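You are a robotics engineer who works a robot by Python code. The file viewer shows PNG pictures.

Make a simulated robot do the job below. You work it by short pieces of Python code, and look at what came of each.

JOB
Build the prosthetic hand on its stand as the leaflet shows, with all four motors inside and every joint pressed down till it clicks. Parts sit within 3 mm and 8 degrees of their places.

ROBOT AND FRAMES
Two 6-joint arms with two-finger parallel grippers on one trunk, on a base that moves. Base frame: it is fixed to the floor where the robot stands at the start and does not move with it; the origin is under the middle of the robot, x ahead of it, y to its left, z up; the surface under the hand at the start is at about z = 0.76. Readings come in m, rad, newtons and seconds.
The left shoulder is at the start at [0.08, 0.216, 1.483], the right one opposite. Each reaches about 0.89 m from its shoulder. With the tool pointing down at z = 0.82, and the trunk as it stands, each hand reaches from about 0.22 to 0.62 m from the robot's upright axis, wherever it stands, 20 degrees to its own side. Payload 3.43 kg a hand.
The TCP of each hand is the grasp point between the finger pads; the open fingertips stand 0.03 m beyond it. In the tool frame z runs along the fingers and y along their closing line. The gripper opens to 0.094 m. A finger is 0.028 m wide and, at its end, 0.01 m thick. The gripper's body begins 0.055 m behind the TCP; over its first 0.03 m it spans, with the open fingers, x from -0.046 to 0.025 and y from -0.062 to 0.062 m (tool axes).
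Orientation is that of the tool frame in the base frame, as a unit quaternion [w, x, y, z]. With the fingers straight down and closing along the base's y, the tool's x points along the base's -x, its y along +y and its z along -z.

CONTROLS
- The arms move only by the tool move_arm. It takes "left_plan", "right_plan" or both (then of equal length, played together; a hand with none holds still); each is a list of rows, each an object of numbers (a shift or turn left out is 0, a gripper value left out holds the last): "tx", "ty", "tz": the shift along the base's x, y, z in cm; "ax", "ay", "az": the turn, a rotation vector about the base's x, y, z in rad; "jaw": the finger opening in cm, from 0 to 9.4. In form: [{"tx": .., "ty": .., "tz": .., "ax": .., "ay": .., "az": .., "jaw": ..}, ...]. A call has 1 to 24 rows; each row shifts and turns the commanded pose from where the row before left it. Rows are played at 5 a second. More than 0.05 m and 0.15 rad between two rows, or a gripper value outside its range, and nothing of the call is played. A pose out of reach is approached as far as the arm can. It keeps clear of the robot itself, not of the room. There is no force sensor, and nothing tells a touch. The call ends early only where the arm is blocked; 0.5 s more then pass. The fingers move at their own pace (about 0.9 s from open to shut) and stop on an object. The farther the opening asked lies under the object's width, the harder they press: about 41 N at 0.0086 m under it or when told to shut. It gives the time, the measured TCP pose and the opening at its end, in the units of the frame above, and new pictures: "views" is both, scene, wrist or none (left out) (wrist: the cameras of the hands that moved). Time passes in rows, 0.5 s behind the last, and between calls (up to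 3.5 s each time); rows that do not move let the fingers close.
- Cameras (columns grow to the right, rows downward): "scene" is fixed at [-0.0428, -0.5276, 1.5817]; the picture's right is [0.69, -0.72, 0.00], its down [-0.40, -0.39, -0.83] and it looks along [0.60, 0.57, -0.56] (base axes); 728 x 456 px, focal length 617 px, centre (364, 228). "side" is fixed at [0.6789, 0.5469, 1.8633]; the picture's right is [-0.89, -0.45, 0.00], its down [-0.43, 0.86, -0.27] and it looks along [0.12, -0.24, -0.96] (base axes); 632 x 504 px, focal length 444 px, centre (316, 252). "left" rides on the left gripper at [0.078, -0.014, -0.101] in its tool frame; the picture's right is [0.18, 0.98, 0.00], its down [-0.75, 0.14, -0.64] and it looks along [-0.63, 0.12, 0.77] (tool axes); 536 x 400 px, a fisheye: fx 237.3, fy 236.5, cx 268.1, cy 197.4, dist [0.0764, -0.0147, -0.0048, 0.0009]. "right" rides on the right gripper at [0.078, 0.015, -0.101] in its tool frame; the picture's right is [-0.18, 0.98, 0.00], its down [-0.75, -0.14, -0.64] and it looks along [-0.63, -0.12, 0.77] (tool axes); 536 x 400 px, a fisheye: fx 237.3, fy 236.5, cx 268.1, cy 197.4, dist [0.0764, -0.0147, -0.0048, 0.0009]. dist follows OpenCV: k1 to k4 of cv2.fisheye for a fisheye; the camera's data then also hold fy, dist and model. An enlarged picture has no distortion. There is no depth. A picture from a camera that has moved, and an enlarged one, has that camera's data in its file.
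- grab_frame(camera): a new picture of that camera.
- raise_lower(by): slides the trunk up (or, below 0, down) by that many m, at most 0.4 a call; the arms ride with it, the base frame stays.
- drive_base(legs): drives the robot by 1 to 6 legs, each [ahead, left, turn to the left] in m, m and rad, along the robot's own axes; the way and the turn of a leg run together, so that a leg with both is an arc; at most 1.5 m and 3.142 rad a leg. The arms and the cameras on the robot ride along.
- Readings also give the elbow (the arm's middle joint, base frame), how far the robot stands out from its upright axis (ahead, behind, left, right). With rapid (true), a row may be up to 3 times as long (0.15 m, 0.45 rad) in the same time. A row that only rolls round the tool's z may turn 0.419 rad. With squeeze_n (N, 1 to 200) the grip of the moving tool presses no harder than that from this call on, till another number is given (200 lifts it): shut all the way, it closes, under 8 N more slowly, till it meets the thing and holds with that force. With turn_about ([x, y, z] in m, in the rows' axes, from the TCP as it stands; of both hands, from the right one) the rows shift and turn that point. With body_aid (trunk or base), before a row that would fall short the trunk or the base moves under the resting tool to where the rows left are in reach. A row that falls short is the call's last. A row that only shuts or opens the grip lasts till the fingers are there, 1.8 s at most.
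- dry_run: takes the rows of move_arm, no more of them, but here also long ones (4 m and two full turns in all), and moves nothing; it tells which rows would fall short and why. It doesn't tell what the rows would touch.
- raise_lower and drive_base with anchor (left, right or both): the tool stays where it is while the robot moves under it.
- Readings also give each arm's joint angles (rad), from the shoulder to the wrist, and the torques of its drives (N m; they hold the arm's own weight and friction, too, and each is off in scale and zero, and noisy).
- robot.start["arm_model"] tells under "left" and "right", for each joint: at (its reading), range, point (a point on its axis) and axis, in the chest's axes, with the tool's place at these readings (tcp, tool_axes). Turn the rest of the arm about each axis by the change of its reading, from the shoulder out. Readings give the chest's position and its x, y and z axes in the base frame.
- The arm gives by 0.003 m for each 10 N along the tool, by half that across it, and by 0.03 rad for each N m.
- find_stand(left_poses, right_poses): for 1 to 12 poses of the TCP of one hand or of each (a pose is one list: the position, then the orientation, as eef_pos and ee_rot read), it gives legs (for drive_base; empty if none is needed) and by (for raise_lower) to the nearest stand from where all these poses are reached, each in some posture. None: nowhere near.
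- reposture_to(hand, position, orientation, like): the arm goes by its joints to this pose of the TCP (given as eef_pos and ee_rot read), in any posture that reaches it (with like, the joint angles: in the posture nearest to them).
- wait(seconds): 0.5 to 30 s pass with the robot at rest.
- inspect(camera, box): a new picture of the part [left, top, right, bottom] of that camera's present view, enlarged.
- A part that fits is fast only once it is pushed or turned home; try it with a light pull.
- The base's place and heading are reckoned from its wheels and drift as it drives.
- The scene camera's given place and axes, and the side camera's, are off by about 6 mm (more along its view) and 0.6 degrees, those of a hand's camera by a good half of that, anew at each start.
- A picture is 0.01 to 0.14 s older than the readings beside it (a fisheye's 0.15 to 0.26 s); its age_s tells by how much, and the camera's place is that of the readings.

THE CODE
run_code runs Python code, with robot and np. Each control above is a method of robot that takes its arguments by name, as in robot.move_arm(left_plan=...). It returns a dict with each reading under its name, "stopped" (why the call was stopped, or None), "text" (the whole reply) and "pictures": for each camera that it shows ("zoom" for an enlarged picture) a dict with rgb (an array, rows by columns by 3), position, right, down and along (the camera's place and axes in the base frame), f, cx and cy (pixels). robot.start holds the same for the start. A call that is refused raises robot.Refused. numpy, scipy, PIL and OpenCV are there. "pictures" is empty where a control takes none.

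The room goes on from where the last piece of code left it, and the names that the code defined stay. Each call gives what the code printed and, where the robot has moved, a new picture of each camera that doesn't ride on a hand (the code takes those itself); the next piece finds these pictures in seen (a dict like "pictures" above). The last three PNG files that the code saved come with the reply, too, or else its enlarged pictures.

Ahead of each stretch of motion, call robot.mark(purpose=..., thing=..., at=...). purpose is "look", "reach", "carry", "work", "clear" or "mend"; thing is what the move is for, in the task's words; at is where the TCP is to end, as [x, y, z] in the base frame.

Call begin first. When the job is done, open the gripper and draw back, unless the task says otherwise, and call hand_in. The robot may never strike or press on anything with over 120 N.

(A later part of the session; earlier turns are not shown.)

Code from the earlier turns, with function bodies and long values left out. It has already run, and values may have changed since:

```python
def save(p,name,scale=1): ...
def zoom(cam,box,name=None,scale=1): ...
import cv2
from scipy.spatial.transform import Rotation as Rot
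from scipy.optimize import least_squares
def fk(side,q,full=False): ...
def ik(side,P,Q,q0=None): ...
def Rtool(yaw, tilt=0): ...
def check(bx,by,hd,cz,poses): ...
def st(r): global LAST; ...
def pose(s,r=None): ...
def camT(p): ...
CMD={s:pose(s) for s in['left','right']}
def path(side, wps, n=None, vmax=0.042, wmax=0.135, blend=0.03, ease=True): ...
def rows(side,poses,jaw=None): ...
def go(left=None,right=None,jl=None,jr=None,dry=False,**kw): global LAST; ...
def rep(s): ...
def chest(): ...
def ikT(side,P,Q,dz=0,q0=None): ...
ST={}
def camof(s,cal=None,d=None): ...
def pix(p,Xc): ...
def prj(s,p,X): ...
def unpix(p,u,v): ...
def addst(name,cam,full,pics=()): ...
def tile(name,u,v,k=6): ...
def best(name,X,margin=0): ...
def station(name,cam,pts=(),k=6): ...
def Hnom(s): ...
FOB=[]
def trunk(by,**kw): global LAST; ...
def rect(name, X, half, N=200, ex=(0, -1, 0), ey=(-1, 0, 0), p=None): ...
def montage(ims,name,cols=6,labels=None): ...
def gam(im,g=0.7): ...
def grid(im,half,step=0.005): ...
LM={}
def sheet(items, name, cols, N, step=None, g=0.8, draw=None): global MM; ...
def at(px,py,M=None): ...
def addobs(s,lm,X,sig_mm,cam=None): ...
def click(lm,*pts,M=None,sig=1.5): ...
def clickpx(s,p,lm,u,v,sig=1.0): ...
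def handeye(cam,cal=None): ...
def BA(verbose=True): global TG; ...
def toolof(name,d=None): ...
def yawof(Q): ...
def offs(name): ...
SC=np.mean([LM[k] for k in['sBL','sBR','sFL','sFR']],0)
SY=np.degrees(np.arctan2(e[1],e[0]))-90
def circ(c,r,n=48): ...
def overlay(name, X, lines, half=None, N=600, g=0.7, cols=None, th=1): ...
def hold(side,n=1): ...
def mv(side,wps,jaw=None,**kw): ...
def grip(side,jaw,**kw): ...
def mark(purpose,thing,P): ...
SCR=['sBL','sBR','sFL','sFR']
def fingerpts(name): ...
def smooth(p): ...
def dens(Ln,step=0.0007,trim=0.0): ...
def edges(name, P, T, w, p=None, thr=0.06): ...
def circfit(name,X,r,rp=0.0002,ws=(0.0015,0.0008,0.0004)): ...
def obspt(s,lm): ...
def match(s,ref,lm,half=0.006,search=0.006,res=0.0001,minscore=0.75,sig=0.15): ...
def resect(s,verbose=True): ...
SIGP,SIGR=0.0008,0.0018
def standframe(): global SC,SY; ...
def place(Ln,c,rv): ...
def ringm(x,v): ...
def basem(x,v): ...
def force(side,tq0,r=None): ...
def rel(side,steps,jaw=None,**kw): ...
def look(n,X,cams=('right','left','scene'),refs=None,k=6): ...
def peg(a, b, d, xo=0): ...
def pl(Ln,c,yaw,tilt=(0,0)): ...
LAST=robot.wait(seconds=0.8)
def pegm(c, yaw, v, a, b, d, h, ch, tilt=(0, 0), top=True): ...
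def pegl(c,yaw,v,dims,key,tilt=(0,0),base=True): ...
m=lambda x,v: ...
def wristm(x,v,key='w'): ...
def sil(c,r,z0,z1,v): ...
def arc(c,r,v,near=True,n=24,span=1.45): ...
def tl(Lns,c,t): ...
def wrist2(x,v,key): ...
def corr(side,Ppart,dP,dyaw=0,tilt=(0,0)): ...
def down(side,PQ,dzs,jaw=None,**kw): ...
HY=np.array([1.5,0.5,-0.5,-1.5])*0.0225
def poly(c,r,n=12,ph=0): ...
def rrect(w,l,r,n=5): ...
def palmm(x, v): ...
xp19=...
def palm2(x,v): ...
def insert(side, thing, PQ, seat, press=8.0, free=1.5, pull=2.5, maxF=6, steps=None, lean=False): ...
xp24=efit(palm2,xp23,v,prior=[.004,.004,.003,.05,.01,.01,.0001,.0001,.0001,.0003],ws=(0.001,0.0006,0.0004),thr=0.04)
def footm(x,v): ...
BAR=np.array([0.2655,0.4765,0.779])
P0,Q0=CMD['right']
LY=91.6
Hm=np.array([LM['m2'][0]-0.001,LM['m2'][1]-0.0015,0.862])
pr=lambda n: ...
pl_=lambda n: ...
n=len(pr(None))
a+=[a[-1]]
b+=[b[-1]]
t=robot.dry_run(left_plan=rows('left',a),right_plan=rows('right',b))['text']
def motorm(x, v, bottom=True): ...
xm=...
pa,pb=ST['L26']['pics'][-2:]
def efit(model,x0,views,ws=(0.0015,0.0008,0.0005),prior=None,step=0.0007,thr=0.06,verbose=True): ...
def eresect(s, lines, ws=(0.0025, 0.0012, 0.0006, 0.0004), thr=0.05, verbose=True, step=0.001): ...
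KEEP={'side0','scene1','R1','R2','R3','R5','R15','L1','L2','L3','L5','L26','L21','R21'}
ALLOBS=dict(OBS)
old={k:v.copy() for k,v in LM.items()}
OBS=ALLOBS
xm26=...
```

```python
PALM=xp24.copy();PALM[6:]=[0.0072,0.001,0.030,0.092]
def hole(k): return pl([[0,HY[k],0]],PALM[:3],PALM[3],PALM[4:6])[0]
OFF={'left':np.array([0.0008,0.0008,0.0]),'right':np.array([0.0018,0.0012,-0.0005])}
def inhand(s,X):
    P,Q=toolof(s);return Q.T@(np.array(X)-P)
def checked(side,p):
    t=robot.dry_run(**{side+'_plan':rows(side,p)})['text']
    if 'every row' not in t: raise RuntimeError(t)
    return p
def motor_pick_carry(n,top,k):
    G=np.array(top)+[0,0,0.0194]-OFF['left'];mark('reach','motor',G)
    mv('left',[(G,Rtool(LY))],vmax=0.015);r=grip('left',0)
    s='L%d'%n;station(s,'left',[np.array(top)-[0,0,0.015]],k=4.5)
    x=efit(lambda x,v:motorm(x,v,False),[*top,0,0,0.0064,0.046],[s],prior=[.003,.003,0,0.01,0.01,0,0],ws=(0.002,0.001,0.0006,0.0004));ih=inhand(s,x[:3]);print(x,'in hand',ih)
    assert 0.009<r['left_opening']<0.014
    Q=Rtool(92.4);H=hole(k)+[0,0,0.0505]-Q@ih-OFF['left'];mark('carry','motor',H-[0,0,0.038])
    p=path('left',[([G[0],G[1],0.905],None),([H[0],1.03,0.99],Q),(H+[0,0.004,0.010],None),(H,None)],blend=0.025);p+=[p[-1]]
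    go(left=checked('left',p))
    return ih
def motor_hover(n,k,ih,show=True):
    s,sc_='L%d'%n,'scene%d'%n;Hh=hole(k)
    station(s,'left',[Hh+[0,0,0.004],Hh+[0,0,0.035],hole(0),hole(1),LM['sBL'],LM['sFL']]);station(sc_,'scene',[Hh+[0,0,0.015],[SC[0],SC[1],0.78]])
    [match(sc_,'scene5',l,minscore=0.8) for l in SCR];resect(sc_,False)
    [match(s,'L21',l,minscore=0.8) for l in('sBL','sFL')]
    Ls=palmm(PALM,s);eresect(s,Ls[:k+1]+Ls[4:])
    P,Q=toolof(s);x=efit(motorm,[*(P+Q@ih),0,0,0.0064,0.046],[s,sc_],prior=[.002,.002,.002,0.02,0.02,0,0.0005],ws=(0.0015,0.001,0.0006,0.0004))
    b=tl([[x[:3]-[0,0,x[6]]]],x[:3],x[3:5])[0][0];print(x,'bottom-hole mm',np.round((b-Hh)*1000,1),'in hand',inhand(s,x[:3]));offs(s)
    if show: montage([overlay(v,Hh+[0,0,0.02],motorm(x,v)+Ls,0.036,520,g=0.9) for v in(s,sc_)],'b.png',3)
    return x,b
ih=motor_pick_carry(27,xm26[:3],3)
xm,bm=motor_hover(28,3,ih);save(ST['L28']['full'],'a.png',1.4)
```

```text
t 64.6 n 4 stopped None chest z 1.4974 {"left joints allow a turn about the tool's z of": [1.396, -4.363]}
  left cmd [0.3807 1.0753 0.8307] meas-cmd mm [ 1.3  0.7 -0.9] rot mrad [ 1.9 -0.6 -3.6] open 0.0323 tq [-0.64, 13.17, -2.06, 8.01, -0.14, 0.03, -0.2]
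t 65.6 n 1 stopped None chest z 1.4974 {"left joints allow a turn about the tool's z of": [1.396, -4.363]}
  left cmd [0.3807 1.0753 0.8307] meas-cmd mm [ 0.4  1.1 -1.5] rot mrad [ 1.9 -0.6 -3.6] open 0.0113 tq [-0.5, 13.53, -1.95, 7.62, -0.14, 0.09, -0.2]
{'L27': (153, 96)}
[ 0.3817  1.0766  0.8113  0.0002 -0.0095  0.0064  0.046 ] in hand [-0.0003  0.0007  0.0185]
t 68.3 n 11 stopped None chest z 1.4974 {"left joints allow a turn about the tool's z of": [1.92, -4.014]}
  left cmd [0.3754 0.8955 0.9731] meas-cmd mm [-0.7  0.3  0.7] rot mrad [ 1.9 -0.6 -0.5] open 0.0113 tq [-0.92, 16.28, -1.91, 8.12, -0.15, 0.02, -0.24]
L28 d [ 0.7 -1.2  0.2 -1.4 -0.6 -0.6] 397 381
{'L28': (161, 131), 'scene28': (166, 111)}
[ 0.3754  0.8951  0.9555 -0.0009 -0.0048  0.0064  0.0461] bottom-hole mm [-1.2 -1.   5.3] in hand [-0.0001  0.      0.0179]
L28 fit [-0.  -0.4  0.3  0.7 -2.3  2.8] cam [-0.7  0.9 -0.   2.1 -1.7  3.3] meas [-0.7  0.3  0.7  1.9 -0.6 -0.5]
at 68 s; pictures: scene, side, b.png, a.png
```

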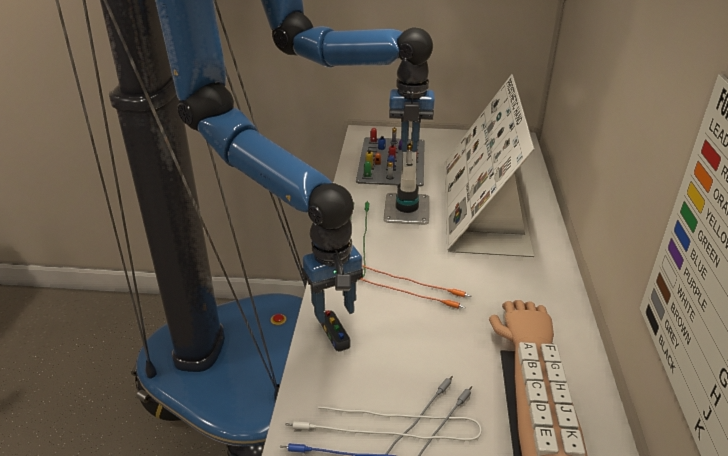

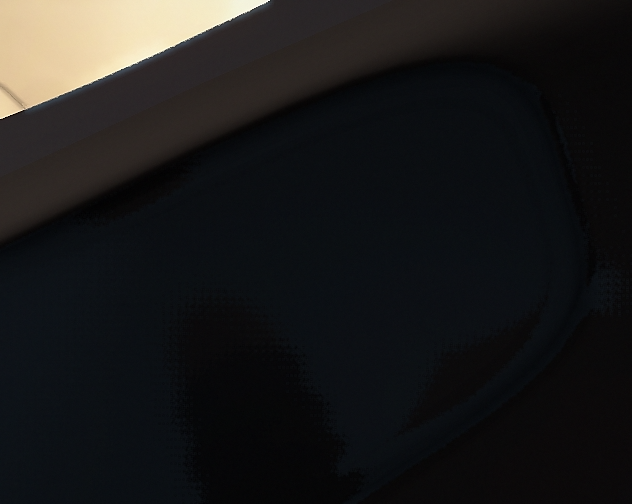

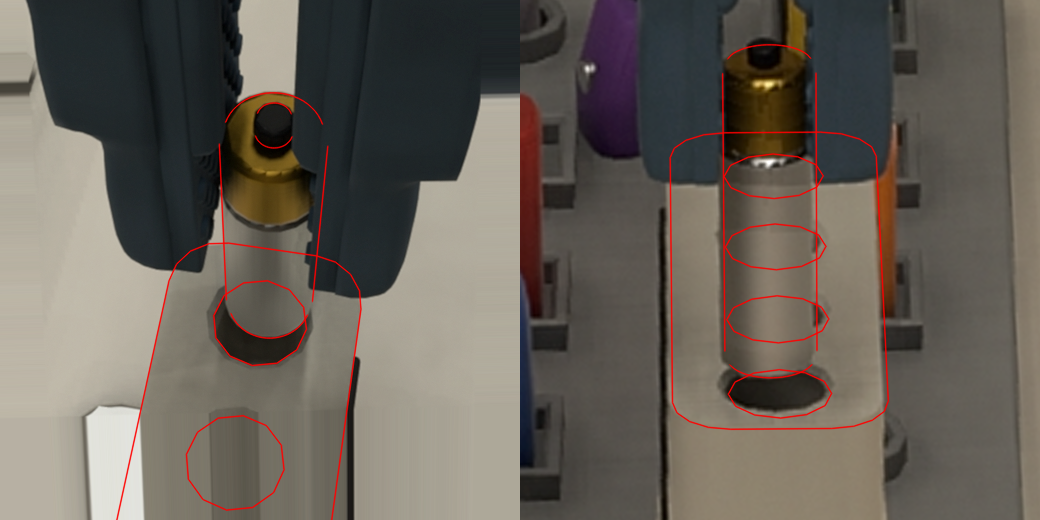

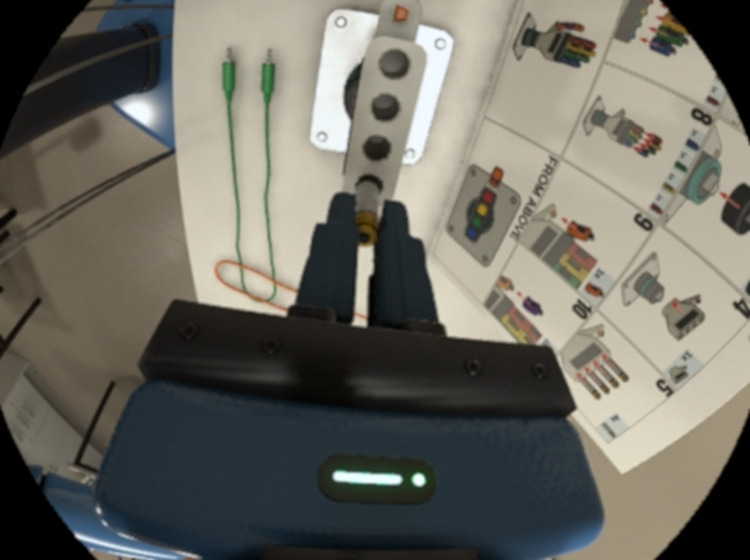

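```python
tile('L28',286,12)
def motor_in(k,x,b,depth=34.0):
    tq=np.array(LAST['left_joint torques']);e0=(pose('left')[0]-CMD['left'][0])[2]*1000
    d=hole(k)-b;gap=-d[2]*1000;PQ=corr('left',b,[d[0],d[1],0]);mark('carry','motor',PQ[0]-[0,0,(gap+depth)/1000])
    down('left',PQ,[1,gap-1,gap+2.5,gap+6]);F=force('left',tq);e=(pose('left')[0]-CMD['left'][0])[2]*1000-e0;print('entered: F',F,'give',round(e,1))
    if F[2]>7 or e>3: raise RuntimeError('load at the rim')
    down('left',PQ,[gap+a for a in(13,21,28,depth-2,depth,depth)]);F=force('left',tq);e=(pose('left')[0]-CMD['left'][0])[2]*1000-e0;print('bottom: F',F,'give',round(e,1))
motor_in(3,xm,bm,35)
station('L29','left',[hole(3)+[0,0,0.005],hole(1)]);station('scene29','scene',[hole(3)+[0,0,0.005]])
montage([overlay(v,hole(3)+[0,0,0.005],[],0.025,440,g=0.9) for v in('L29','scene29')],'b.png',3)
```

```text
t 69.5 n 4 stopped None chest z 1.4969 {"left joints allow a turn about the tool's z of": [1.92, -4.014]}
  left cmd [0.3766 0.8965 0.9618] meas-cmd mm [-0.3  1.6 -0.4] rot mrad [ 0.6  1.9 -3. ] open 0.0113 tq [0.2, 16.01, -1.75, 8.75, -0.52, 0.16, -0.19]
entered: F [-1.3 -1.8 -0.5] give -1.1
t 71.0 n 6 stopped None chest z 1.4976 {"left joints allow a turn about the tool's z of": [1.92, -4.014]}
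  left cmd [0.3766 0.8965 0.9328] meas-cmd mm [0.2 2.  1.9] rot mrad [ 1.3  3.8 -2.3] open 0.0113 tq [-0.46, 14.81, -2.1, 7.94, -0.44, 0.59, -0.17]
bottom: F [-2.7 -0.1  4. ] give 1.2
at 71 s; pictures: scene, side, b.png
```

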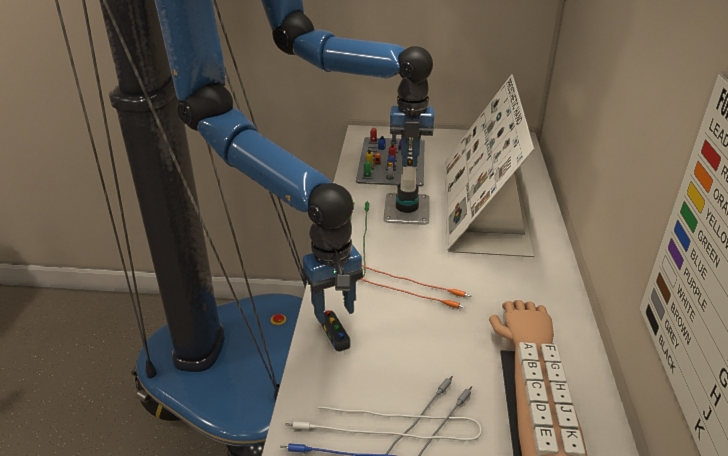

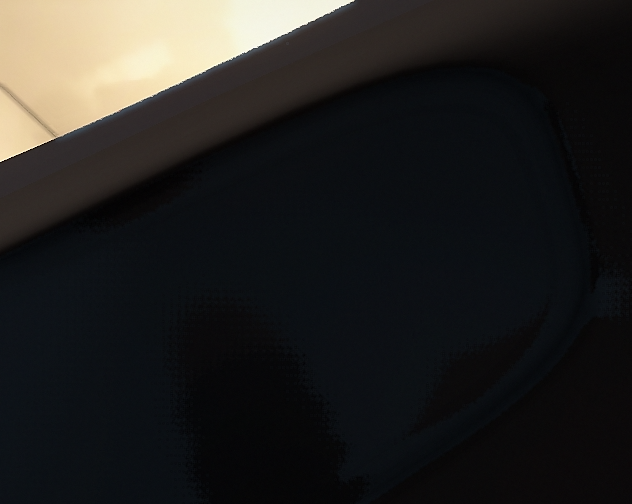

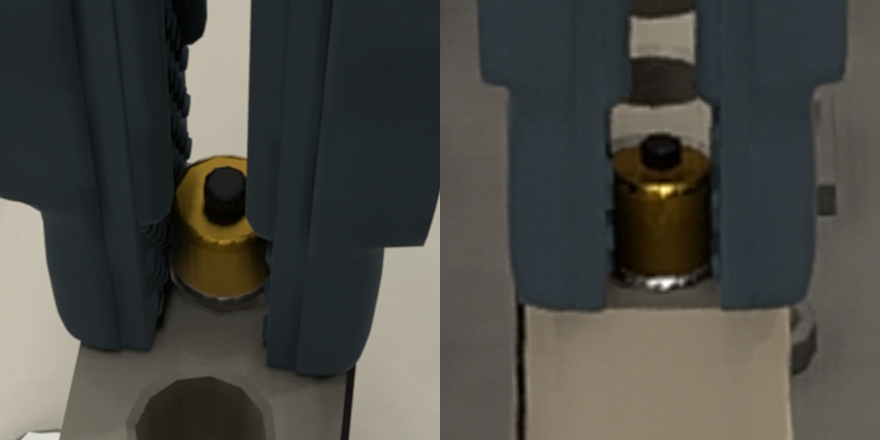

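```python
P0,Q0=CMD['left'];mark('clear','motor',P0+[0,0,0.02])
go(left=[(P0+[0,0,0.003],Q0)],jl=3.0)
if LAST['left_opening']<0.027: grip('left',3.0)
def motor_seat(n,k,z0=0.012):
    s,sc_='L%d'%n,'scene%d'%n;Hh=hole(k)
    station(s,'left',[Hh+[0,0,0.005],hole(max(k-2,0)),LM['sBL'],LM['sFL']]);station(sc_,'scene',[Hh+[0,0,0.005],[SC[0],SC[1],0.78]])
    [match(sc_,'scene5',l,minscore=0.8) for l in SCR];resect(sc_,False)
    Ls=palmm(PALM,s);eresect(s,Ls[:k]+Ls[4:],verbose=False)
    x=efit(lambda x,v:motorm(x,v,False),[*(Hh+[0,0,z0]),0,0,0.0064,0.019],[s,sc_],prior=[.001,.001,.004,0.01,0.01,0,0],ws=(0.003,0.0015,0.001,0.0006,0.0004));print('cap top - hole mm',np.round((x[:3]-Hh)*1000,1))
    return [overlay(v,Hh+[0,0,0.005],motorm(x,v,False),0.02,400,g=0.8) for v in(s,sc_)]
ims=motor_seat(30,3)
z=zoom('scene',[455,165,500,205]) 
montage(ims,'b.png',3)
```

```text
t 71.9 n 1 stopped None chest z 1.4967 {"left joints allow a turn about the tool's z of": [1.92, -4.014]}
  left cmd [0.3766 0.8965 0.9358] meas-cmd mm [ 0.3  1.1 -0.8] rot mrad [ 2.5  1.3 -2.3] open 0.0303 tq [-0.25, 16.22, -2.08, 8.45, -0.15, 0.0, -0.21]
{'L30': (88, 66), 'scene30': (45, 37)}
cap top - hole mm [ 0.3  0.5 12.9]
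at 72 s; pictures: scene, side, b.png
```

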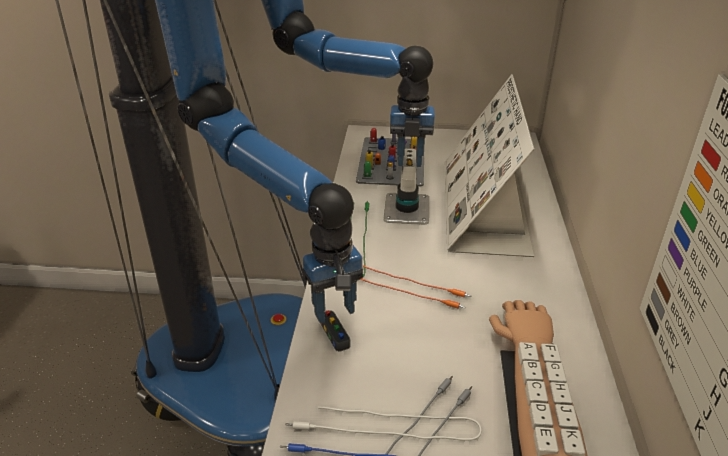

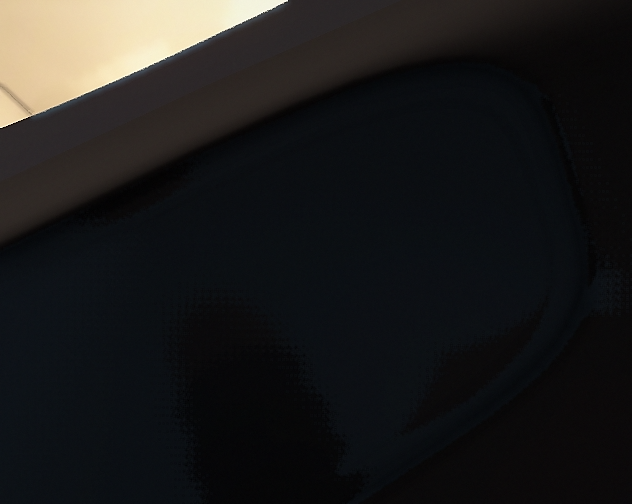

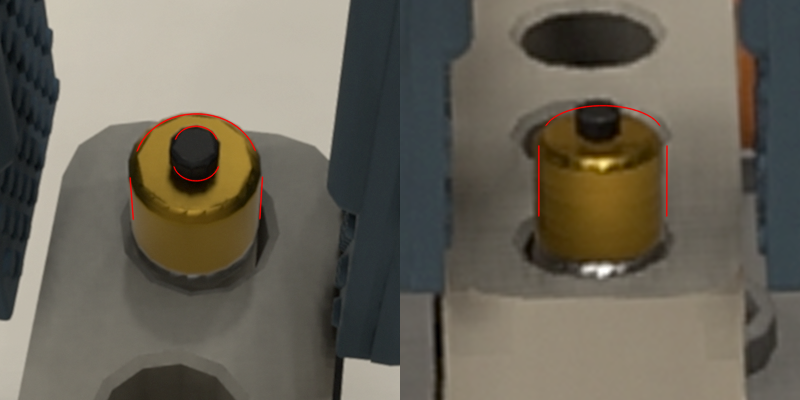

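```python
def motor_reach(n,lm):
    top=LM[lm]-[0,0,0.003];P0,Q0=CMD['left'];H=top+[0,0,0.045]-OFF['left'];mark('reach','motor',H-[0,0,0.026])
    p=path('left',[(P0+[0,0.004,0.028],None),([H[0]*0.6+0.4*P0[0],max(H[1]-0.045,1.03),0.95],Rtool(LY)),(H+[0,0,0.02],None),(H,None)],blend=0.025);p+=[p[-1]]
    go(left=checked('left',p),jl=3.0)
    s='L%d'%n;station(s,'left',[top-[0,0,0.015]],k=5)
    x=efit(lambda x,v:motorm(x,v,False),[*top,0,0,0.0064,0.046],[s],prior=[.003,.003,0,0,0,0,0],ws=(0.002,0.001,0.0006,0.0004))
    P,Q=toolof(s);d=x[:3]-P+CMD['left'][0]+OFF['left'];print('motor',x[:3],'moved mm',np.round((x[:3]-top)*1000,1),'aim',d)
    assert np.linalg.norm(x[:3]-top)<0.003
    return np.r_[d[:2],top[2]]
top=motor_reach(31,'m1')
c,Rc=camof('L31');s=ST['L31'];save(s['full'],'a.png',1.2)
z=station('L31','left',[[0.535,1.125,0.875]],k=5)
ih=motor_pick_carry(32,top,2)
xm,bm=motor_hover(33,2,ih)
if z: save(z[0],'c.png',1.4)
```

```text
t 74.1 n 10 stopped None chest z 1.4967 {"left joints allow a turn about the tool's z of": [1.396, -4.363]}
  left cmd [0.3208 1.0737 0.8562] meas-cmd mm [ 1.8  1.5 -0.5] rot mrad [-1.9  0.6  4.6] open 0.0303 tq [-1.25, 10.01, -2.2, 8.09, -0.18, 0.04, -0.11]
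{'L31': (150, 137)}
motor [0.3213 1.0748 0.8112] moved mm [-0.3  0.4  0. ] aim [0.3221 1.0733 0.812 ]
t 75.1 n 4 stopped None chest z 1.4967 {"left joints allow a turn about the tool's z of": [1.396, -4.363]}
  left cmd [0.3213 1.0725 0.8306] meas-cmd mm [ 2.4  2.1 -0.8] rot mrad [0.  0.  2.7] open 0.0303 tq [-0.8, 9.56, -1.72, 8.07, -0.11, 0.08, -0.14]
t 75.9 n 1 stopped None chest z 1.4967 {"left joints allow a turn about the tool's z of": [1.396, -4.363]}
  left cmd [0.3213 1.0725 0.8306] meas-cmd mm [ 0.9 -0.1 -1. ] rot mrad [0.  0.  2.7] open 0.0118 tq [-0.69, 10.39, -2.25, 7.72, -0.11, 0.05, -0.2]
{'L32': (141, 95)}
[ 0.3218  1.0736  0.8112 -0.0028 -0.0062  0.0064  0.046 ] in hand [-0.0001  0.0006  0.0184]
t 78.2 n 10 stopped None chest z 1.4967 {"left joints allow a turn about the tool's z of": [1.745, -4.014]}
  left cmd [0.3745 0.9178 0.973 ] meas-cmd mm [ 2.2  0.1 -1. ] rot mrad [ 1.3 -2.5 -0.5] open 0.0118 tq [-0.14, 14.82, -1.88, 8.77, -0.01, 0.07, -0.24]
L33 d [-0.3 -1.3 -0.5 -1.   0.3  0.4] 331 306
{'L33': (172, 121), 'scene33': (166, 115)}
[0.3768 0.9165 0.9542 0.0338 0.0056 0.0064 0.0465] bottom-hole mm [ 0.6 -0.4  3.6] in hand [0.0002 0.0005 0.0185]
L33 fit [ 1.8 -1.5 -0.3  1.1 -1.5  2.5] cam [ 2.  -0.1  0.1  2.1 -1.8  2.1] meas [ 2.2  0.1 -1.   1.3 -2.5 -0.5]
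at 78 s; pictures: scene, side, a.png, b.png
```

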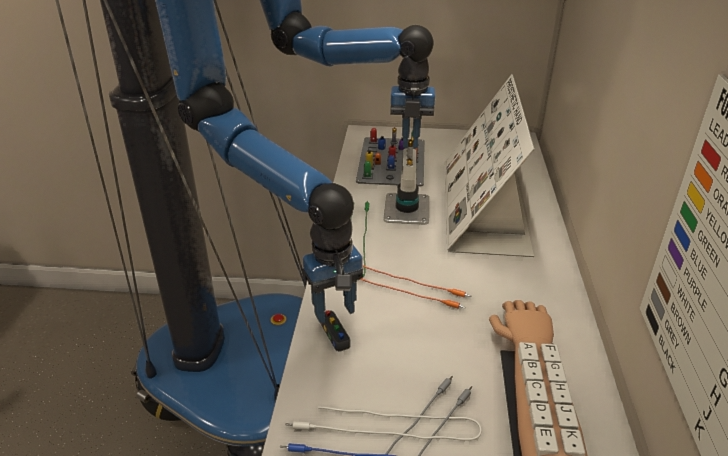

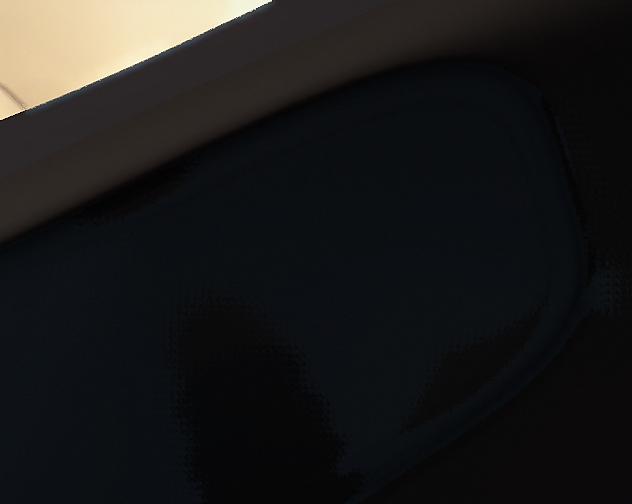

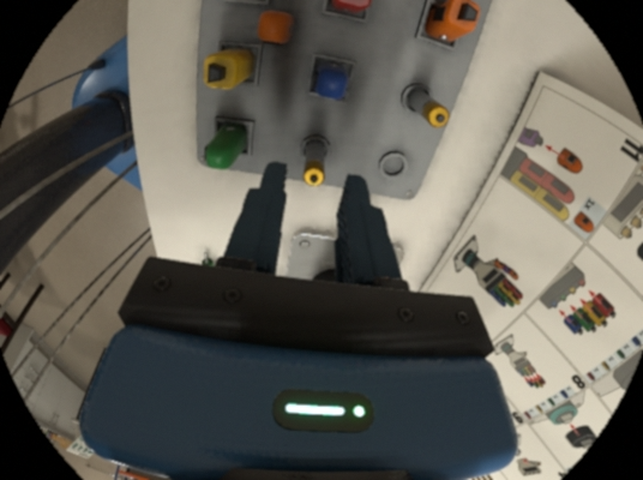

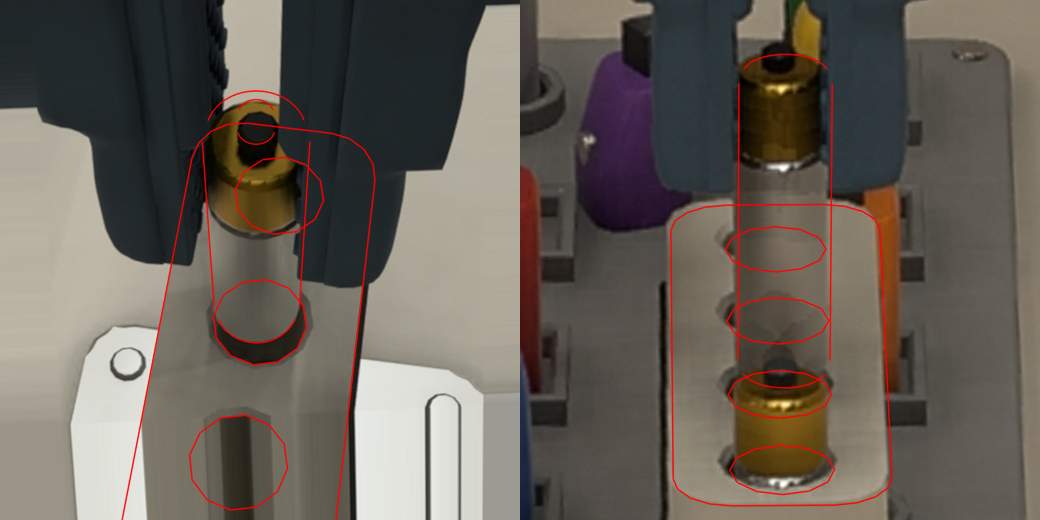

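```python
def motor_hover(n,k,ih,show=True):
    s,sc_='L%d'%n,'scene%d'%n;Hh=hole(k)
    if s not in ST:
        station(s,'left',[Hh+[0,0,0.004],Hh+[0,0,0.035],hole(0),hole(1),LM['sBL'],LM['sFL'],LM['sBR'],LM['sFR']]);station(sc_,'scene',[Hh+[0,0,0.015],[SC[0],SC[1],0.78]])
    [match(sc_,'scene5',l,minscore=0.8) for l in SCR];resect(sc_,False)
    [match(s,'L21',l,minscore=0.8) for l in('sBL','sFL')]
    Ls=palmm(PALM,s);eresect(s,Ls[:k+1]+Ls[4:])
    P,Q=toolof(s);x=efit(motorm,[*(P+Q@ih),0,0,0.0064,0.046],[s],prior=[.002,.002,.0005,0.004,0.004,0,0],ws=(0.002,0.0015,0.001,0.0006,0.0004))
    b=tl([[x[:3]-[0,0,x[6]]]],x[:3],x[3:5])[0][0];print(x,'bottom-hole mm',np.round((b-Hh)*1000,1),'in hand',inhand(s,x[:3]));offs(s)
    if show: montage([overlay(v,Hh+[0,0,0.02],motorm(x,v)+[Ls[k]],0.036,480,g=0.9) for v in(s,sc_)],'b.png',3)
    return x,b
xm,bm=motor_hover(33,2,ih)
assert np.linalg.norm((bm-hole(2))[:2])<0.002
def motor_release():
    P0,Q0=CMD['left'];mark('clear','motor',P0+[0,0,0.02])
    go(left=[(P0+[0,0,0.001],Q0)],jl=3.0)
    if LAST['left_opening']<0.027: grip('left',3.0)
motor_in(2,xm,bm,34.5);motor_release()
montage(motor_seat(34,2),'c.png',3)
```

```text
L33 d [-0.3 -1.3 -0.5 -1.   0.3  0.5] 333 308
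{'L33': (162, 112)}
[ 0.3773  0.9166  0.9541 -0.0007  0.0014  0.0064  0.046 ] bottom-hole mm [ 1.3 -2.   4. ] in hand [0.0002 0.001  0.0186]
L33 fit [ 1.8 -1.5 -0.3  1.  -1.5  2.6] cam [ 2.  -0.1  0.1  2.1 -1.8  2.1] meas [ 2.2  0.1 -1.   1.3 -2.5 -0.5]
Traceback (most recent call last):
  File "code56", line 14, in <module>
    assert np.linalg.norm((bm-hole(2))[:2])<0.002
           ^^^^^^^^^^^^^^^^^^^^^^^^^^^^^^^^^^^^^^
AssertionError
at 78 s; pictures: b.png
```

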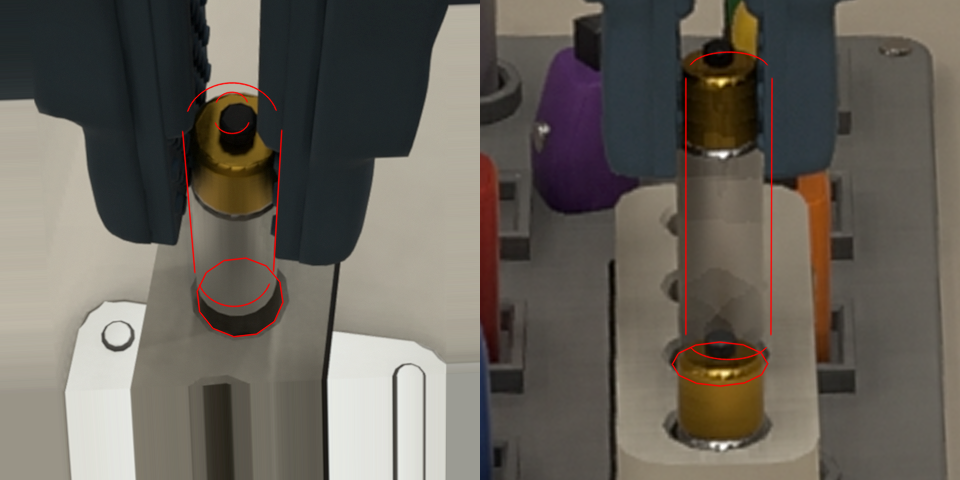

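```python
def gscore(views,linesfn,offs_,cap=0.5):
    sc=np.zeros(len(offs_))
    for v in views:
        PT=[dens(Ln,0.0008) for Ln in linesfn(v)];P=np.concatenate([a for a,b in PT]);T=np.concatenate([b for a,b in PT]);done=np.zeros(len(P),bool)
        for q in sorted(ST[v]['pics'],key=lambda q:-q['f']):
            uv=prj(v,q,P);h,w=q['rgb'].shape[:2];ins=(~done)&(uv.min(1)>35)&(uv[:,0]<w-35)&(uv[:,1]<h-35)
            if not ins.any(): continue
            done|=ins;Pi=P[ins];t=prj(v,q,Pi+T[ins]*1e-4)-uv[ins];t/=np.linalg.norm(t,axis=1)[:,None]+1e-12;nr=np.stack([-t[:,1],t[:,0]],1)
            U_=prj(v,q,(Pi[None]+offs_[:,None]).reshape(-1,3)).reshape(len(offs_),-1,2)-0.5;I=smooth(q)
            A=(U_+1.2*nr).astype(np.float32);B=(U_-1.2*nr).astype(np.float32)
            g=np.linalg.norm(cv2.remap(I,A[...,0],A[...,1],cv2.INTER_LINEAR)-cv2.remap(I,B[...,0],B[...,1],cv2.INTER_LINEAR),axis=2)
            sc+=(g/(g+cap)).sum(1)
    return sc
def gsearch(views,linesfn,r=0.003,st=0.0002,rz=0):
    g=np.arange(-r,r+1e-9,st);zs=np.arange(-rz,rz+1e-9,st*1.5) if rz else [0]
    O=np.array([[a,b,c] for c in zs for a in g for b in g]);sc=gscore(views,linesfn,O);i=sc.argmax()
    far=np.linalg.norm(O-O[i],axis=1)>0.0008;print('search',np.round(O[i]*1000,1),round(sc[i],1),'next',round(sc[far].max(),1))
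    return O[i]
def motorm(x,v,bottom=True):
    c=np.array(x[:3]);r=x[5]
    Ls=sil(c,r,c[2]-x[6]+(0.001 if bottom else 0.009),c[2]-0.002,v)+[arc(c-[0,0,0.0006],r-0.0005,v,False,span=1.3)]
    if v[0] in'LR': Ls+=[arc(c+[0,0,0.003],0.002,v,False,span=1.5),arc(c,0.0021,v,True,span=1.5)]
    Ls.append(arc(c-[0,0,0.0115],r,v,span=1.2))
    if bottom: Ls.append(arc(c-[0,0,x[6]],r-0.0003,v,span=1.2))
    return tl(Ls,c,x[3:5])
def motorfit(s,c,bottom,pz=0.0005,pt=0.004):
    x=np.r_[c,0,0,0.0064,0.046];x[:3]+=gsearch([s],lambda v:motorm(x,v,bottom))
    return efit(lambda x,v:motorm(x,v,bottom),x,[s],prior=[.002,.002,pz,pt,pt,0,0],ws=(0.0006,0.0004))
x=motorfit('L32',top,False,0,0);ih=inhand('L32',x[:3]);print(x,ih)
def motor_hover(n,k,ih,show=True):
    s,sc_='L%d'%n,'scene%d'%n;Hh=hole(k)
    if s not in ST:
        station(s,'left',[Hh+[0,0,0.004],Hh+[0,0,0.035],hole(0),hole(1),LM['sBL'],LM['sFL'],LM['sBR'],LM['sFR']]);station(sc_,'scene',[Hh+[0,0,0.015],[SC[0],SC[1],0.78]])
    [match(sc_,'scene5',l,minscore=0.8) for l in SCR];resect(sc_,False)
    [match(s,'L21',l,minscore=0.8) for l in('sBL','sFL')]
    Ls=palmm(PALM,s);eresect(s,Ls[:k+1]+Ls[4:])
    P,Q=toolof(s);x=motorfit(s,P+Q@ih,True)
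    b=tl([[x[:3]-[0,0,x[6]]]],x[:3],x[3:5])[0][0];print(x,'bottom-hole mm',np.round((b-Hh)*1000,1),'in hand',inhand(s,x[:3]));offs(s)
    if show: montage([overlay(v,Hh+[0,0,0.02],motorm(x,v)+[Ls[k]],0.036,480,g=0.9) for v in(s,sc_)],'b.png',3)
    return x,b
xm,bm=motor_hover(33,2,ih)
```

```text
search [-0.2  2.4  0. ] 105.4 next 96.3
{'L32': (172, 114)}
[0.3218 1.0757 0.8112 0.     0.     0.0064 0.046 ] [0.002  0.0007 0.0184]
L33 d [-0.3 -1.3 -0.5 -1.   0.3  0.5] 333 307
search [-0.4  0.   0. ] 117.8 next 103.3
{'L33': (193, 148)}
[ 0.3765  0.9182  0.9542  0.0007 -0.0003  0.0064  0.046 ] bottom-hole mm [ 0.6 -0.3  4.1] in hand [0.0019 0.0003 0.0185]
L33 fit [ 1.8 -1.5 -0.3  1.  -1.5  2.6] cam [ 2.  -0.1  0.1  2.1 -1.8  2.1] meas [ 2.2  0.1 -1.   1.3 -2.5 -0.5]
at 78 s; pictures: b.png
```

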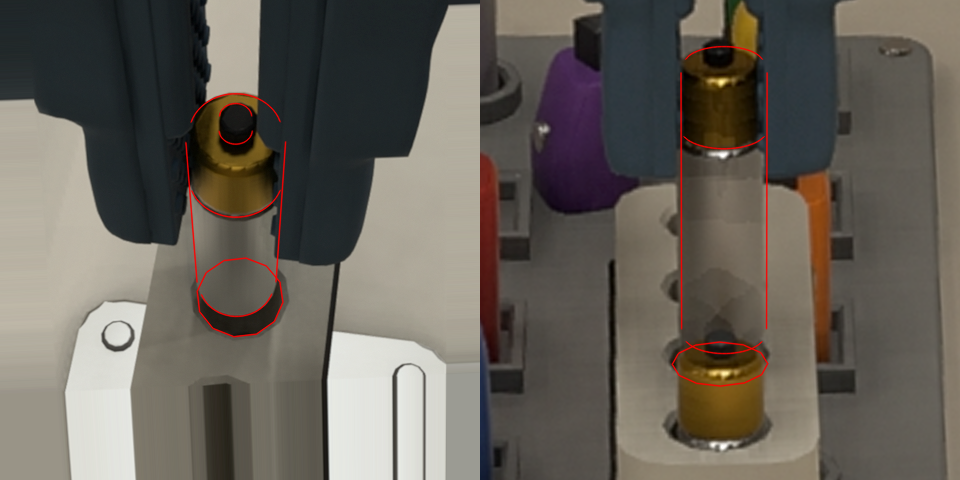

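```python
def motor_release():
    P0,Q0=CMD['left'];mark('clear','motor',P0+[0,0,0.02])
    go(left=[(P0+[0,0,0.001],Q0)],jl=3.0)
    if LAST['left_opening']<0.027: grip('left',3.0)
def motor_reach(n,lm):
    top=LM[lm]-[0,0,0.003];P0,Q0=CMD['left'];H=top+[0,0,0.045]-OFF['left'];mark('reach','motor',H-[0,0,0.026])
    p=path('left',[(P0+[0,0.004,0.028],None),([H[0]*0.6+0.4*P0[0],max(H[1]-0.06,1.03),0.95 if H[1]<1.1 else 0.92],Rtool(LY)),(H+[0,0,0.02],None),(H,None)],blend=0.025);p+=[p[-1]]
    go(left=checked('left',p),jl=3.0)
    s='L%d'%n;station(s,'left',[top-[0,0,0.015]],k=5)
    x=motorfit(s,top,False,0,0);print('motor',x[:3],'moved mm',np.round((x[:3]-top)*1000,1))
    assert np.linalg.norm(x[:3]-top)<0.0035
    return (x[:3]+top)/2
def motor_pick_carry(n,top,k):
    G=np.array(top)+[0,0,0.0199]-OFF['left'];mark('reach','motor',G)
    mv('left',[(G,Rtool(LY))],vmax=0.015);r=grip('left',0)
    s='L%d'%n;station(s,'left',[np.array(top)-[0,0,0.015]],k=4.5)
    x=motorfit(s,top,False,0,0);ih=inhand(s,x[:3]);print(x,'in hand',ih)
    assert 0.009<r['left_opening']<0.014
    Q=Rtool(92.4);H=hole(k)+[0,0,0.0505]-Q@ih-[0.0008,-0.0008,0];mark('carry','motor',H-[0,0,0.038])
    p=path('left',[([G[0],G[1],0.905],None),([H[0],1.03,0.99],Q),(H+[0,0.004,0.010],None),(H,None)],blend=0.025);p+=[p[-1]]
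    go(left=checked('left',p))
    return ih
motor_in(2,xm,bm,34.5);motor_release()
montage(motor_seat(34,2),'c.png',3)
top=motor_reach(35,'m3')
station('L35','left',[[0.32,1.18,0.80],[0.38,1.185,0.80],[0.32,1.128,0.79],[0.285,1.155,0.79],[0.26,1.128,0.80],[0.262,1.075,0.80],LM['tBR']],k=5.5)
z=station('L35','left',[[0.535,1.125,0.875]],k=5)
ih=motor_pick_carry(36,top,1)
xm,bm=motor_hover(37,1,ih)
if z: save(z[0],'a.png',1.4)
```

```text
t 79.2 n 4 stopped None chest z 1.4967 {"left joints allow a turn about the tool's z of": [1.745, -4.014]}
  left cmd [0.3739 0.9181 0.9628] meas-cmd mm [ 0.   0.4 -0.7] rot mrad [ 1.9 -0.6 -0.5] open 0.0118 tq [-1.09, 15.48, -1.69, 9.08, -0.23, 0.11, -0.21]
entered: F [-0.1  0.4 -1. ] give 0.2
t 80.5 n 6 stopped None chest z 1.4967 {"left joints allow a turn about the tool's z of": [1.745, -4.014]}
  left cmd [0.3739 0.9181 0.9343] meas-cmd mm [2.2 0.5 0.1] rot mrad [ 0.6 -4.4 -0.5] open 0.0118 tq [-1.39, 13.3, -1.82, 8.28, 0.01, -0.04, -0.21]
bottom: F [1.2 0.9 1.7] give 1.0
t 81.2 n 1 stopped None chest z 1.4967 {"left joints allow a turn about the tool's z of": [1.745, -4.014]}
  left cmd [0.3739 0.9181 0.9353] meas-cmd mm [ 1.1  2.7 -0.3] rot mrad [ 0.6 -4.4 -0.5] open 0.0301 tq [-0.63, 15.46, -1.9, 7.9, -0.2, 0.03, -0.19]
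{'L34': (112, 82), 'scene34': (65, 55)}
cap top - hole mm [-0.2  0.8 12.6]
t 83.4 n 10 stopped None chest z 1.4967 {"left joints allow a turn about the tool's z of": [1.222, -4.538]}
  left cmd [0.3793 1.1279 0.8563] meas-cmd mm [-1.1 -0.3 -0.9] rot mrad [ 1.3 -2.5  2.7] open 0.0301 tq [-1.29, 12.8, -1.77, 8.36, -0.21, 0.06, -0.21]
search [ 0.  -1.8  0. ] 129.7 next 124.4
{'L35': (188, 158)}
motor [0.38   1.1271 0.8113] moved mm [-0.1 -1.6  0. ]
t 84.5 n 4 stopped None chest z 1.4967 {"left joints allow a turn about the tool's z of": [1.222, -4.538]}
  left cmd [0.3793 1.1271 0.8312] meas-cmd mm [ 2.2  0.9 -1.5] rot mrad [ 1.3 -2.5  2.7] open 0.0301 tq [-0.35, 13.29, -1.9, 8.48, -0.07, 0.03, -0.16]
t 85.3 n 1 stopped None chest z 1.4967 {"left joints allow a turn about the tool's z of": [1.222, -4.538]}
  left cmd [0.3793 1.1271 0.8312] meas-cmd mm [ 1.5  0.7 -1.6] rot mrad [ 0.6 -4.4  2.7] open 0.0111 tq [-0.85, 13.16, -1.89, 7.69, -0.16, 0.13, -0.21]
search [0.  1.6 0. ] 108.4 next 100.4
{'L36': (166, 131)}
[0.38   1.1294 0.8113 0.     0.     0.0064 0.046 ] in hand [0.0003 0.001  0.0204]
t 87.5 n 10 stopped None chest z 1.4967 {"left joints allow a turn about the tool's z of": [1.745, -4.014]}
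  left cmd [0.3732 0.9415 0.9749] meas-cmd mm [ 0.2  0.9 -0.6] rot mrad [ 0.   0.  -0.5] open 0.0111 tq [-0.65, 15.5, -1.84, 8.19, -0.01, 0.12, -0.16]
L37 d [ 1.2 -0.1  1.6 -1.  -1.3  0.8] 259 219
search [0. 0. 0.] 129.8 next 109.3
{'L37': (206, 153)}
[0.3746 0.9412 0.9545 0.0013 0.0006 0.0064 0.046 ] bottom-hole mm [-0.4  0.3  4.6] in hand [0.0002 0.001  0.0205]
L37 fit [ 0.4 -0.5  0.1 -2.5 -1.4  3.2] cam [-1.  -0.3 -1.6 -1.5 -0.1  2.4] meas [ 0.2  0.9 -0.6  0.   0.  -0.5]
at 88 s; pictures: scene, side, c.png, b.png, a.png
```

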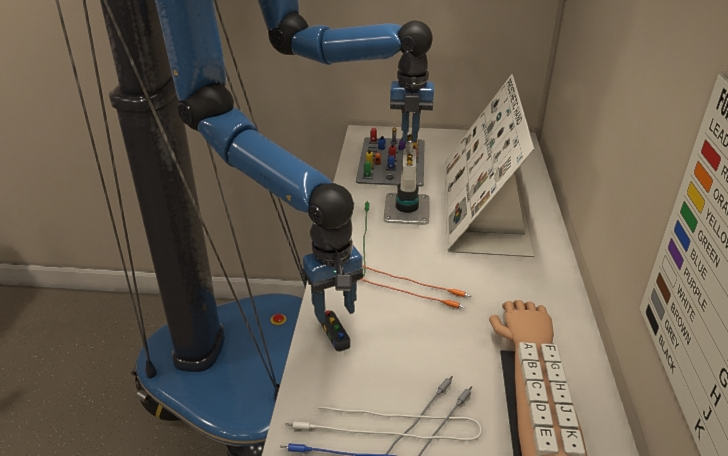

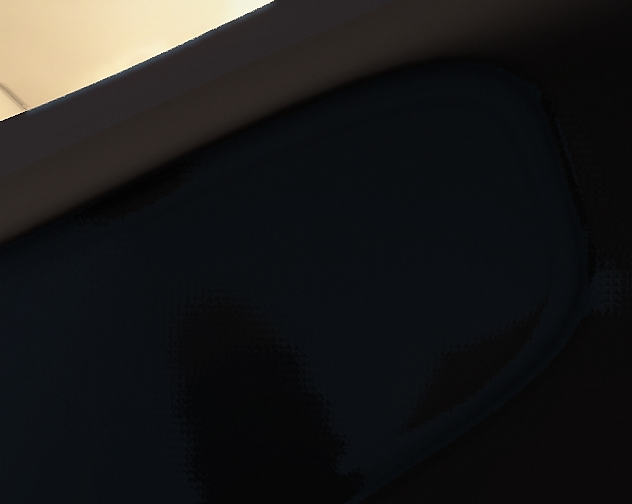

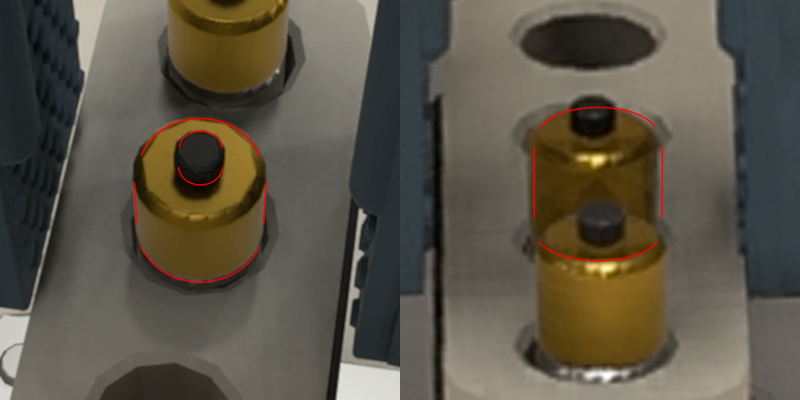

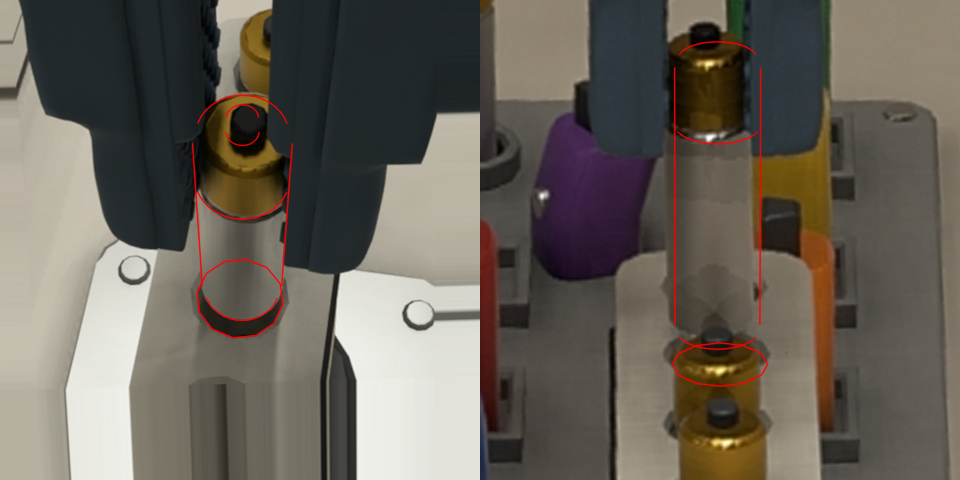

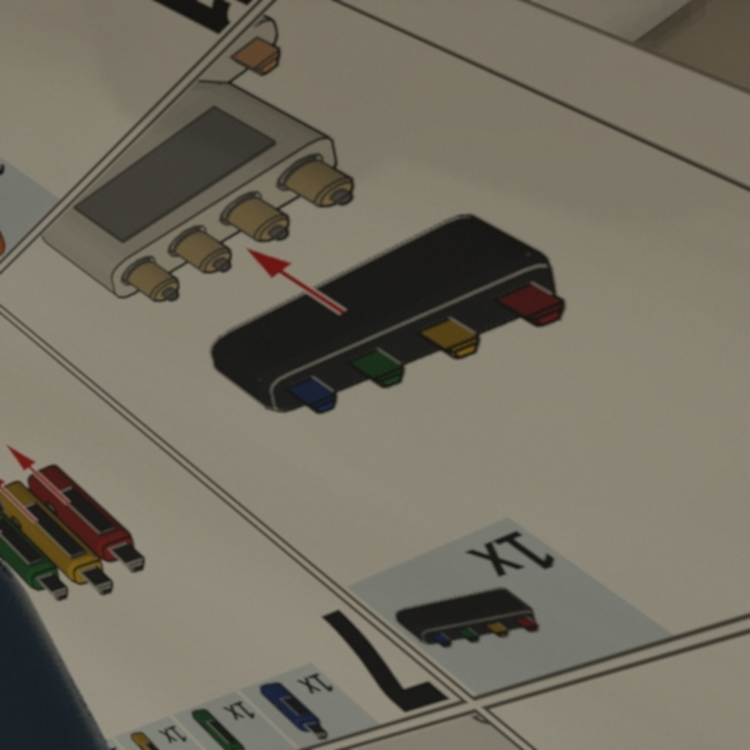

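```python
def palmside(v):
    o=rrect(0.030,0.092,0.008);Ls=[o]
    return [pl(Ln,PALM[:3],PALM[3],PALM[4:6]) for Ln in Ls]
def motor_hover(n,k,ih,show=True):
    s,sc_='L%d'%n,'scene%d'%n;Hh=hole(k)
    if s not in ST:
        station(s,'left',[Hh+[0,0,0.004],Hh+[0,0,0.035],hole(0),hole(1),LM['sBL'],LM['sFL'],LM['sBR'],LM['sFR']]);station(sc_,'scene',[Hh+[0,0,0.015],[SC[0],SC[1],0.78]])
    [match(sc_,'scene5',l,minscore=0.8) for l in SCR];resect(sc_,False);eresect(sc_,palmside(sc_),ws=(0.001,0.0006))
    [match(s,'L21',l,minscore=0.8) for l in('sBL','sFL')]
    Ls=palmm(PALM,s);eresect(s,Ls[:k+1]+Ls[4:])
    P,Q=toolof(s);x=motorfit(s,P+Q@ih,True)
    x=efit(motorm,x,[s,sc_],prior=[.002,.002,.002,0.02,0.02,0,0],ws=(0.0012,0.0008,0.0005))
    b=tl([[x[:3]-[0,0,x[6]]]],x[:3],x[3:5])[0][0];print(x,'bottom-hole mm',np.round((b-Hh)*1000,1),'in hand',inhand(s,x[:3]));offs(s)
    if show: montage([overlay(v,Hh+[0,0,0.02],motorm(x,v)+[Ls[k]],0.036,480,g=0.9) for v in(s,sc_)],'b.png',3)
    return x,b
xm,bm=motor_hover(37,1,ih)
```

```text
scene37 d [ 0.1  0.  -0.   0.   0.7 -0.5] 218 199
L37 d [ 1.2  0.   1.7 -1.2 -1.3  0.9] 253 215
search [0. 0. 0.] 129.8 next 109.1
{'L37': (206, 152)}
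{'L37': (207, 138), 'scene37': (186, 160)}
[ 0.3739  0.9416  0.9556  0.0043 -0.0124  0.0064  0.046 ] bottom-hole mm [-0.5  0.8  5.6] in hand [0.0005 0.0003 0.0196]
L37 fit [ 0.4 -0.4  0.3 -2.6 -1.4  3.3] cam [-1.  -0.3 -1.6 -1.5 -0.1  2.4] meas [ 0.2  0.9 -0.6  0.   0.  -0.5]
at 88 s; pictures: b.png
```

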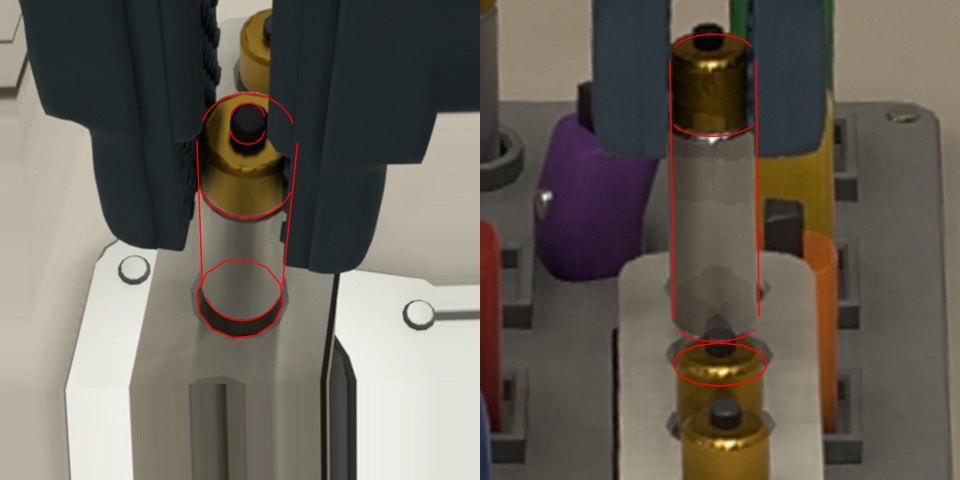

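```python
motor_in(1,xm,bm,34.3);motor_release()
ims=motor_seat(38,1)
top=motor_reach(39,'m4')
station('L39','left',[[0.377,1.286,0.80],[0.378,1.234,0.80],[0.345,1.25,0.79],[0.285,1.243,0.79],[0.256,1.283,0.80],[0.32,1.18,0.80],[0.38,1.187,0.80],[0.28,1.153,0.785],[0.26,1.128,0.80],LM['tBL'],LM['tFL'],[0.317,1.232,0.77],[0.257,1.23,0.77]],k=5.5)
save(ST['L39']['full'],'a.png',1.6)
ih=motor_pick_carry(40,top,0)
xm,bm=motor_hover(41,0,ih)
```

```text
t 88.8 n 4 stopped None chest z 1.4967 {"left joints allow a turn about the tool's z of": [1.745, -4.014]}
  left cmd [0.3737 0.9407 0.9632] meas-cmd mm [ 0.1  0.5 -0.1] rot mrad [ 0.   0.  -0.5] open 0.0111 tq [-0.5, 15.07, -2.02, 7.75, -0.11, 0.21, -0.26]
entered: F [-0.6 -0.3  1.6] give 0.4
t 90.1 n 6 stopped None chest z 1.4967 {"left joints allow a turn about the tool's z of": [1.745, -4.014]}
  left cmd [0.3737 0.9407 0.9349] meas-cmd mm [0.5 1.1 0.4] rot mrad [-1.3  2.5 -0.5] open 0.0111 tq [-0.57, 14.79, -1.64, 7.98, -0.11, 0.15, -0.25]
bottom: F [-0.2 -0.3  1.1] give 0.9
t 90.9 n 1 stopped None chest z 1.4967 {"left joints allow a turn about the tool's z of": [1.745, -4.014]}
  left cmd [0.3737 0.9407 0.9359] meas-cmd mm [0.5 1.4 0.2] rot mrad [-1.3  2.5 -0.5] open 0.0304 tq [-0.76, 14.01, -1.54, 8.44, -0.18, 0.13, -0.2]
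{'L38': (111, 82), 'scene38': (65, 61)}
cap top - hole mm [-0.8  2.  12.3]
t 93.8 n 13 stopped None chest z 1.4967 {"left joints allow a turn about the tool's z of": [0.873, -5.061]}
  left cmd [0.3155 1.2832 0.8568] meas-cmd mm [0.6 1.5 1.7] rot mrad [0.6 1.9 6.5] open 0.0304 tq [-1.45, 12.05, -1.95, 8.07, -0.22, 0.09, -0.11]
search [-0.2  0.8  0. ] 130.7 next 126.4
{'L39': (185, 156)}
motor [0.316  1.2851 0.8118] moved mm [-0.3  1.1  0. ]
t 94.8 n 4 stopped None chest z 1.4967 {"left joints allow a turn about the tool's z of": [0.873, -5.061]}
  left cmd [0.3154 1.2838 0.8317] meas-cmd mm [-0.7  0.4 -0.4] rot mrad [0.6 1.9 6.5] open 0.0304 tq [-0.33, 12.67, -1.72, 8.12, -0.18, 0.16, -0.26]
t 95.8 n 1 stopped None chest z 1.4967 {"left joints allow a turn about the tool's z of": [0.873, -5.061]}
  left cmd [0.3154 1.2838 0.8317] meas-cmd mm [1.1 0.3 1.4] rot mrad [0.6 1.9 6.5] open 0.0115 tq [-0.75, 12.58, -1.61, 7.79, -0.1, 0.11, -0.24]
search [-1.  -0.2  0. ] 108.0 next 101.6
{'L40': (160, 116)}
[0.3151 1.2843 0.8118 0.     0.     0.0064 0.046 ] in hand [-0.0003  0.0009  0.0206]
t 98.6 n 13 stopped None chest z 1.4967 {"left joints allow a turn about the tool's z of": [1.745, -4.189]}
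  left cmd [0.3723 0.9645 0.975 ] meas-cmd mm [ 0.3 -0.6  0. ] rot mrad [ 1.9 -0.6 -0.5] open 0.0115 tq [-1.19, 14.46, -1.82, 8.1, -0.02, 0.16, -0.18]
scene41 d [ 0.1  0.  -0.   0.   0.7 -0.6] 225 205
L41 d [ 1.3 -1.6  0.1 -1.2 -1.1 -0.6] 148 102
search [0.2 0.  0. ] 121.3 next 111.7
{'L41': (212, 141)}
{'L41': (208, 120), 'scene41': (183, 157)}
[ 0.3729  0.9637  0.9539 -0.0031 -0.0057  0.0064  0.046 ] bottom-hole mm [-0.9  0.1  4. ] in hand [-0.0004  0.0008  0.021 ]
L41 fit [-0.3 -0.5 -0.2  0.7 -1.2  1.5] cam [-1.7  1.2 -0.3  1.9 -0.2  2.1] meas [ 0.3 -0.6  0.   1.9 -0.6 -0.5]
at 99 s; pictures: scene, side, a.png, b.png
```

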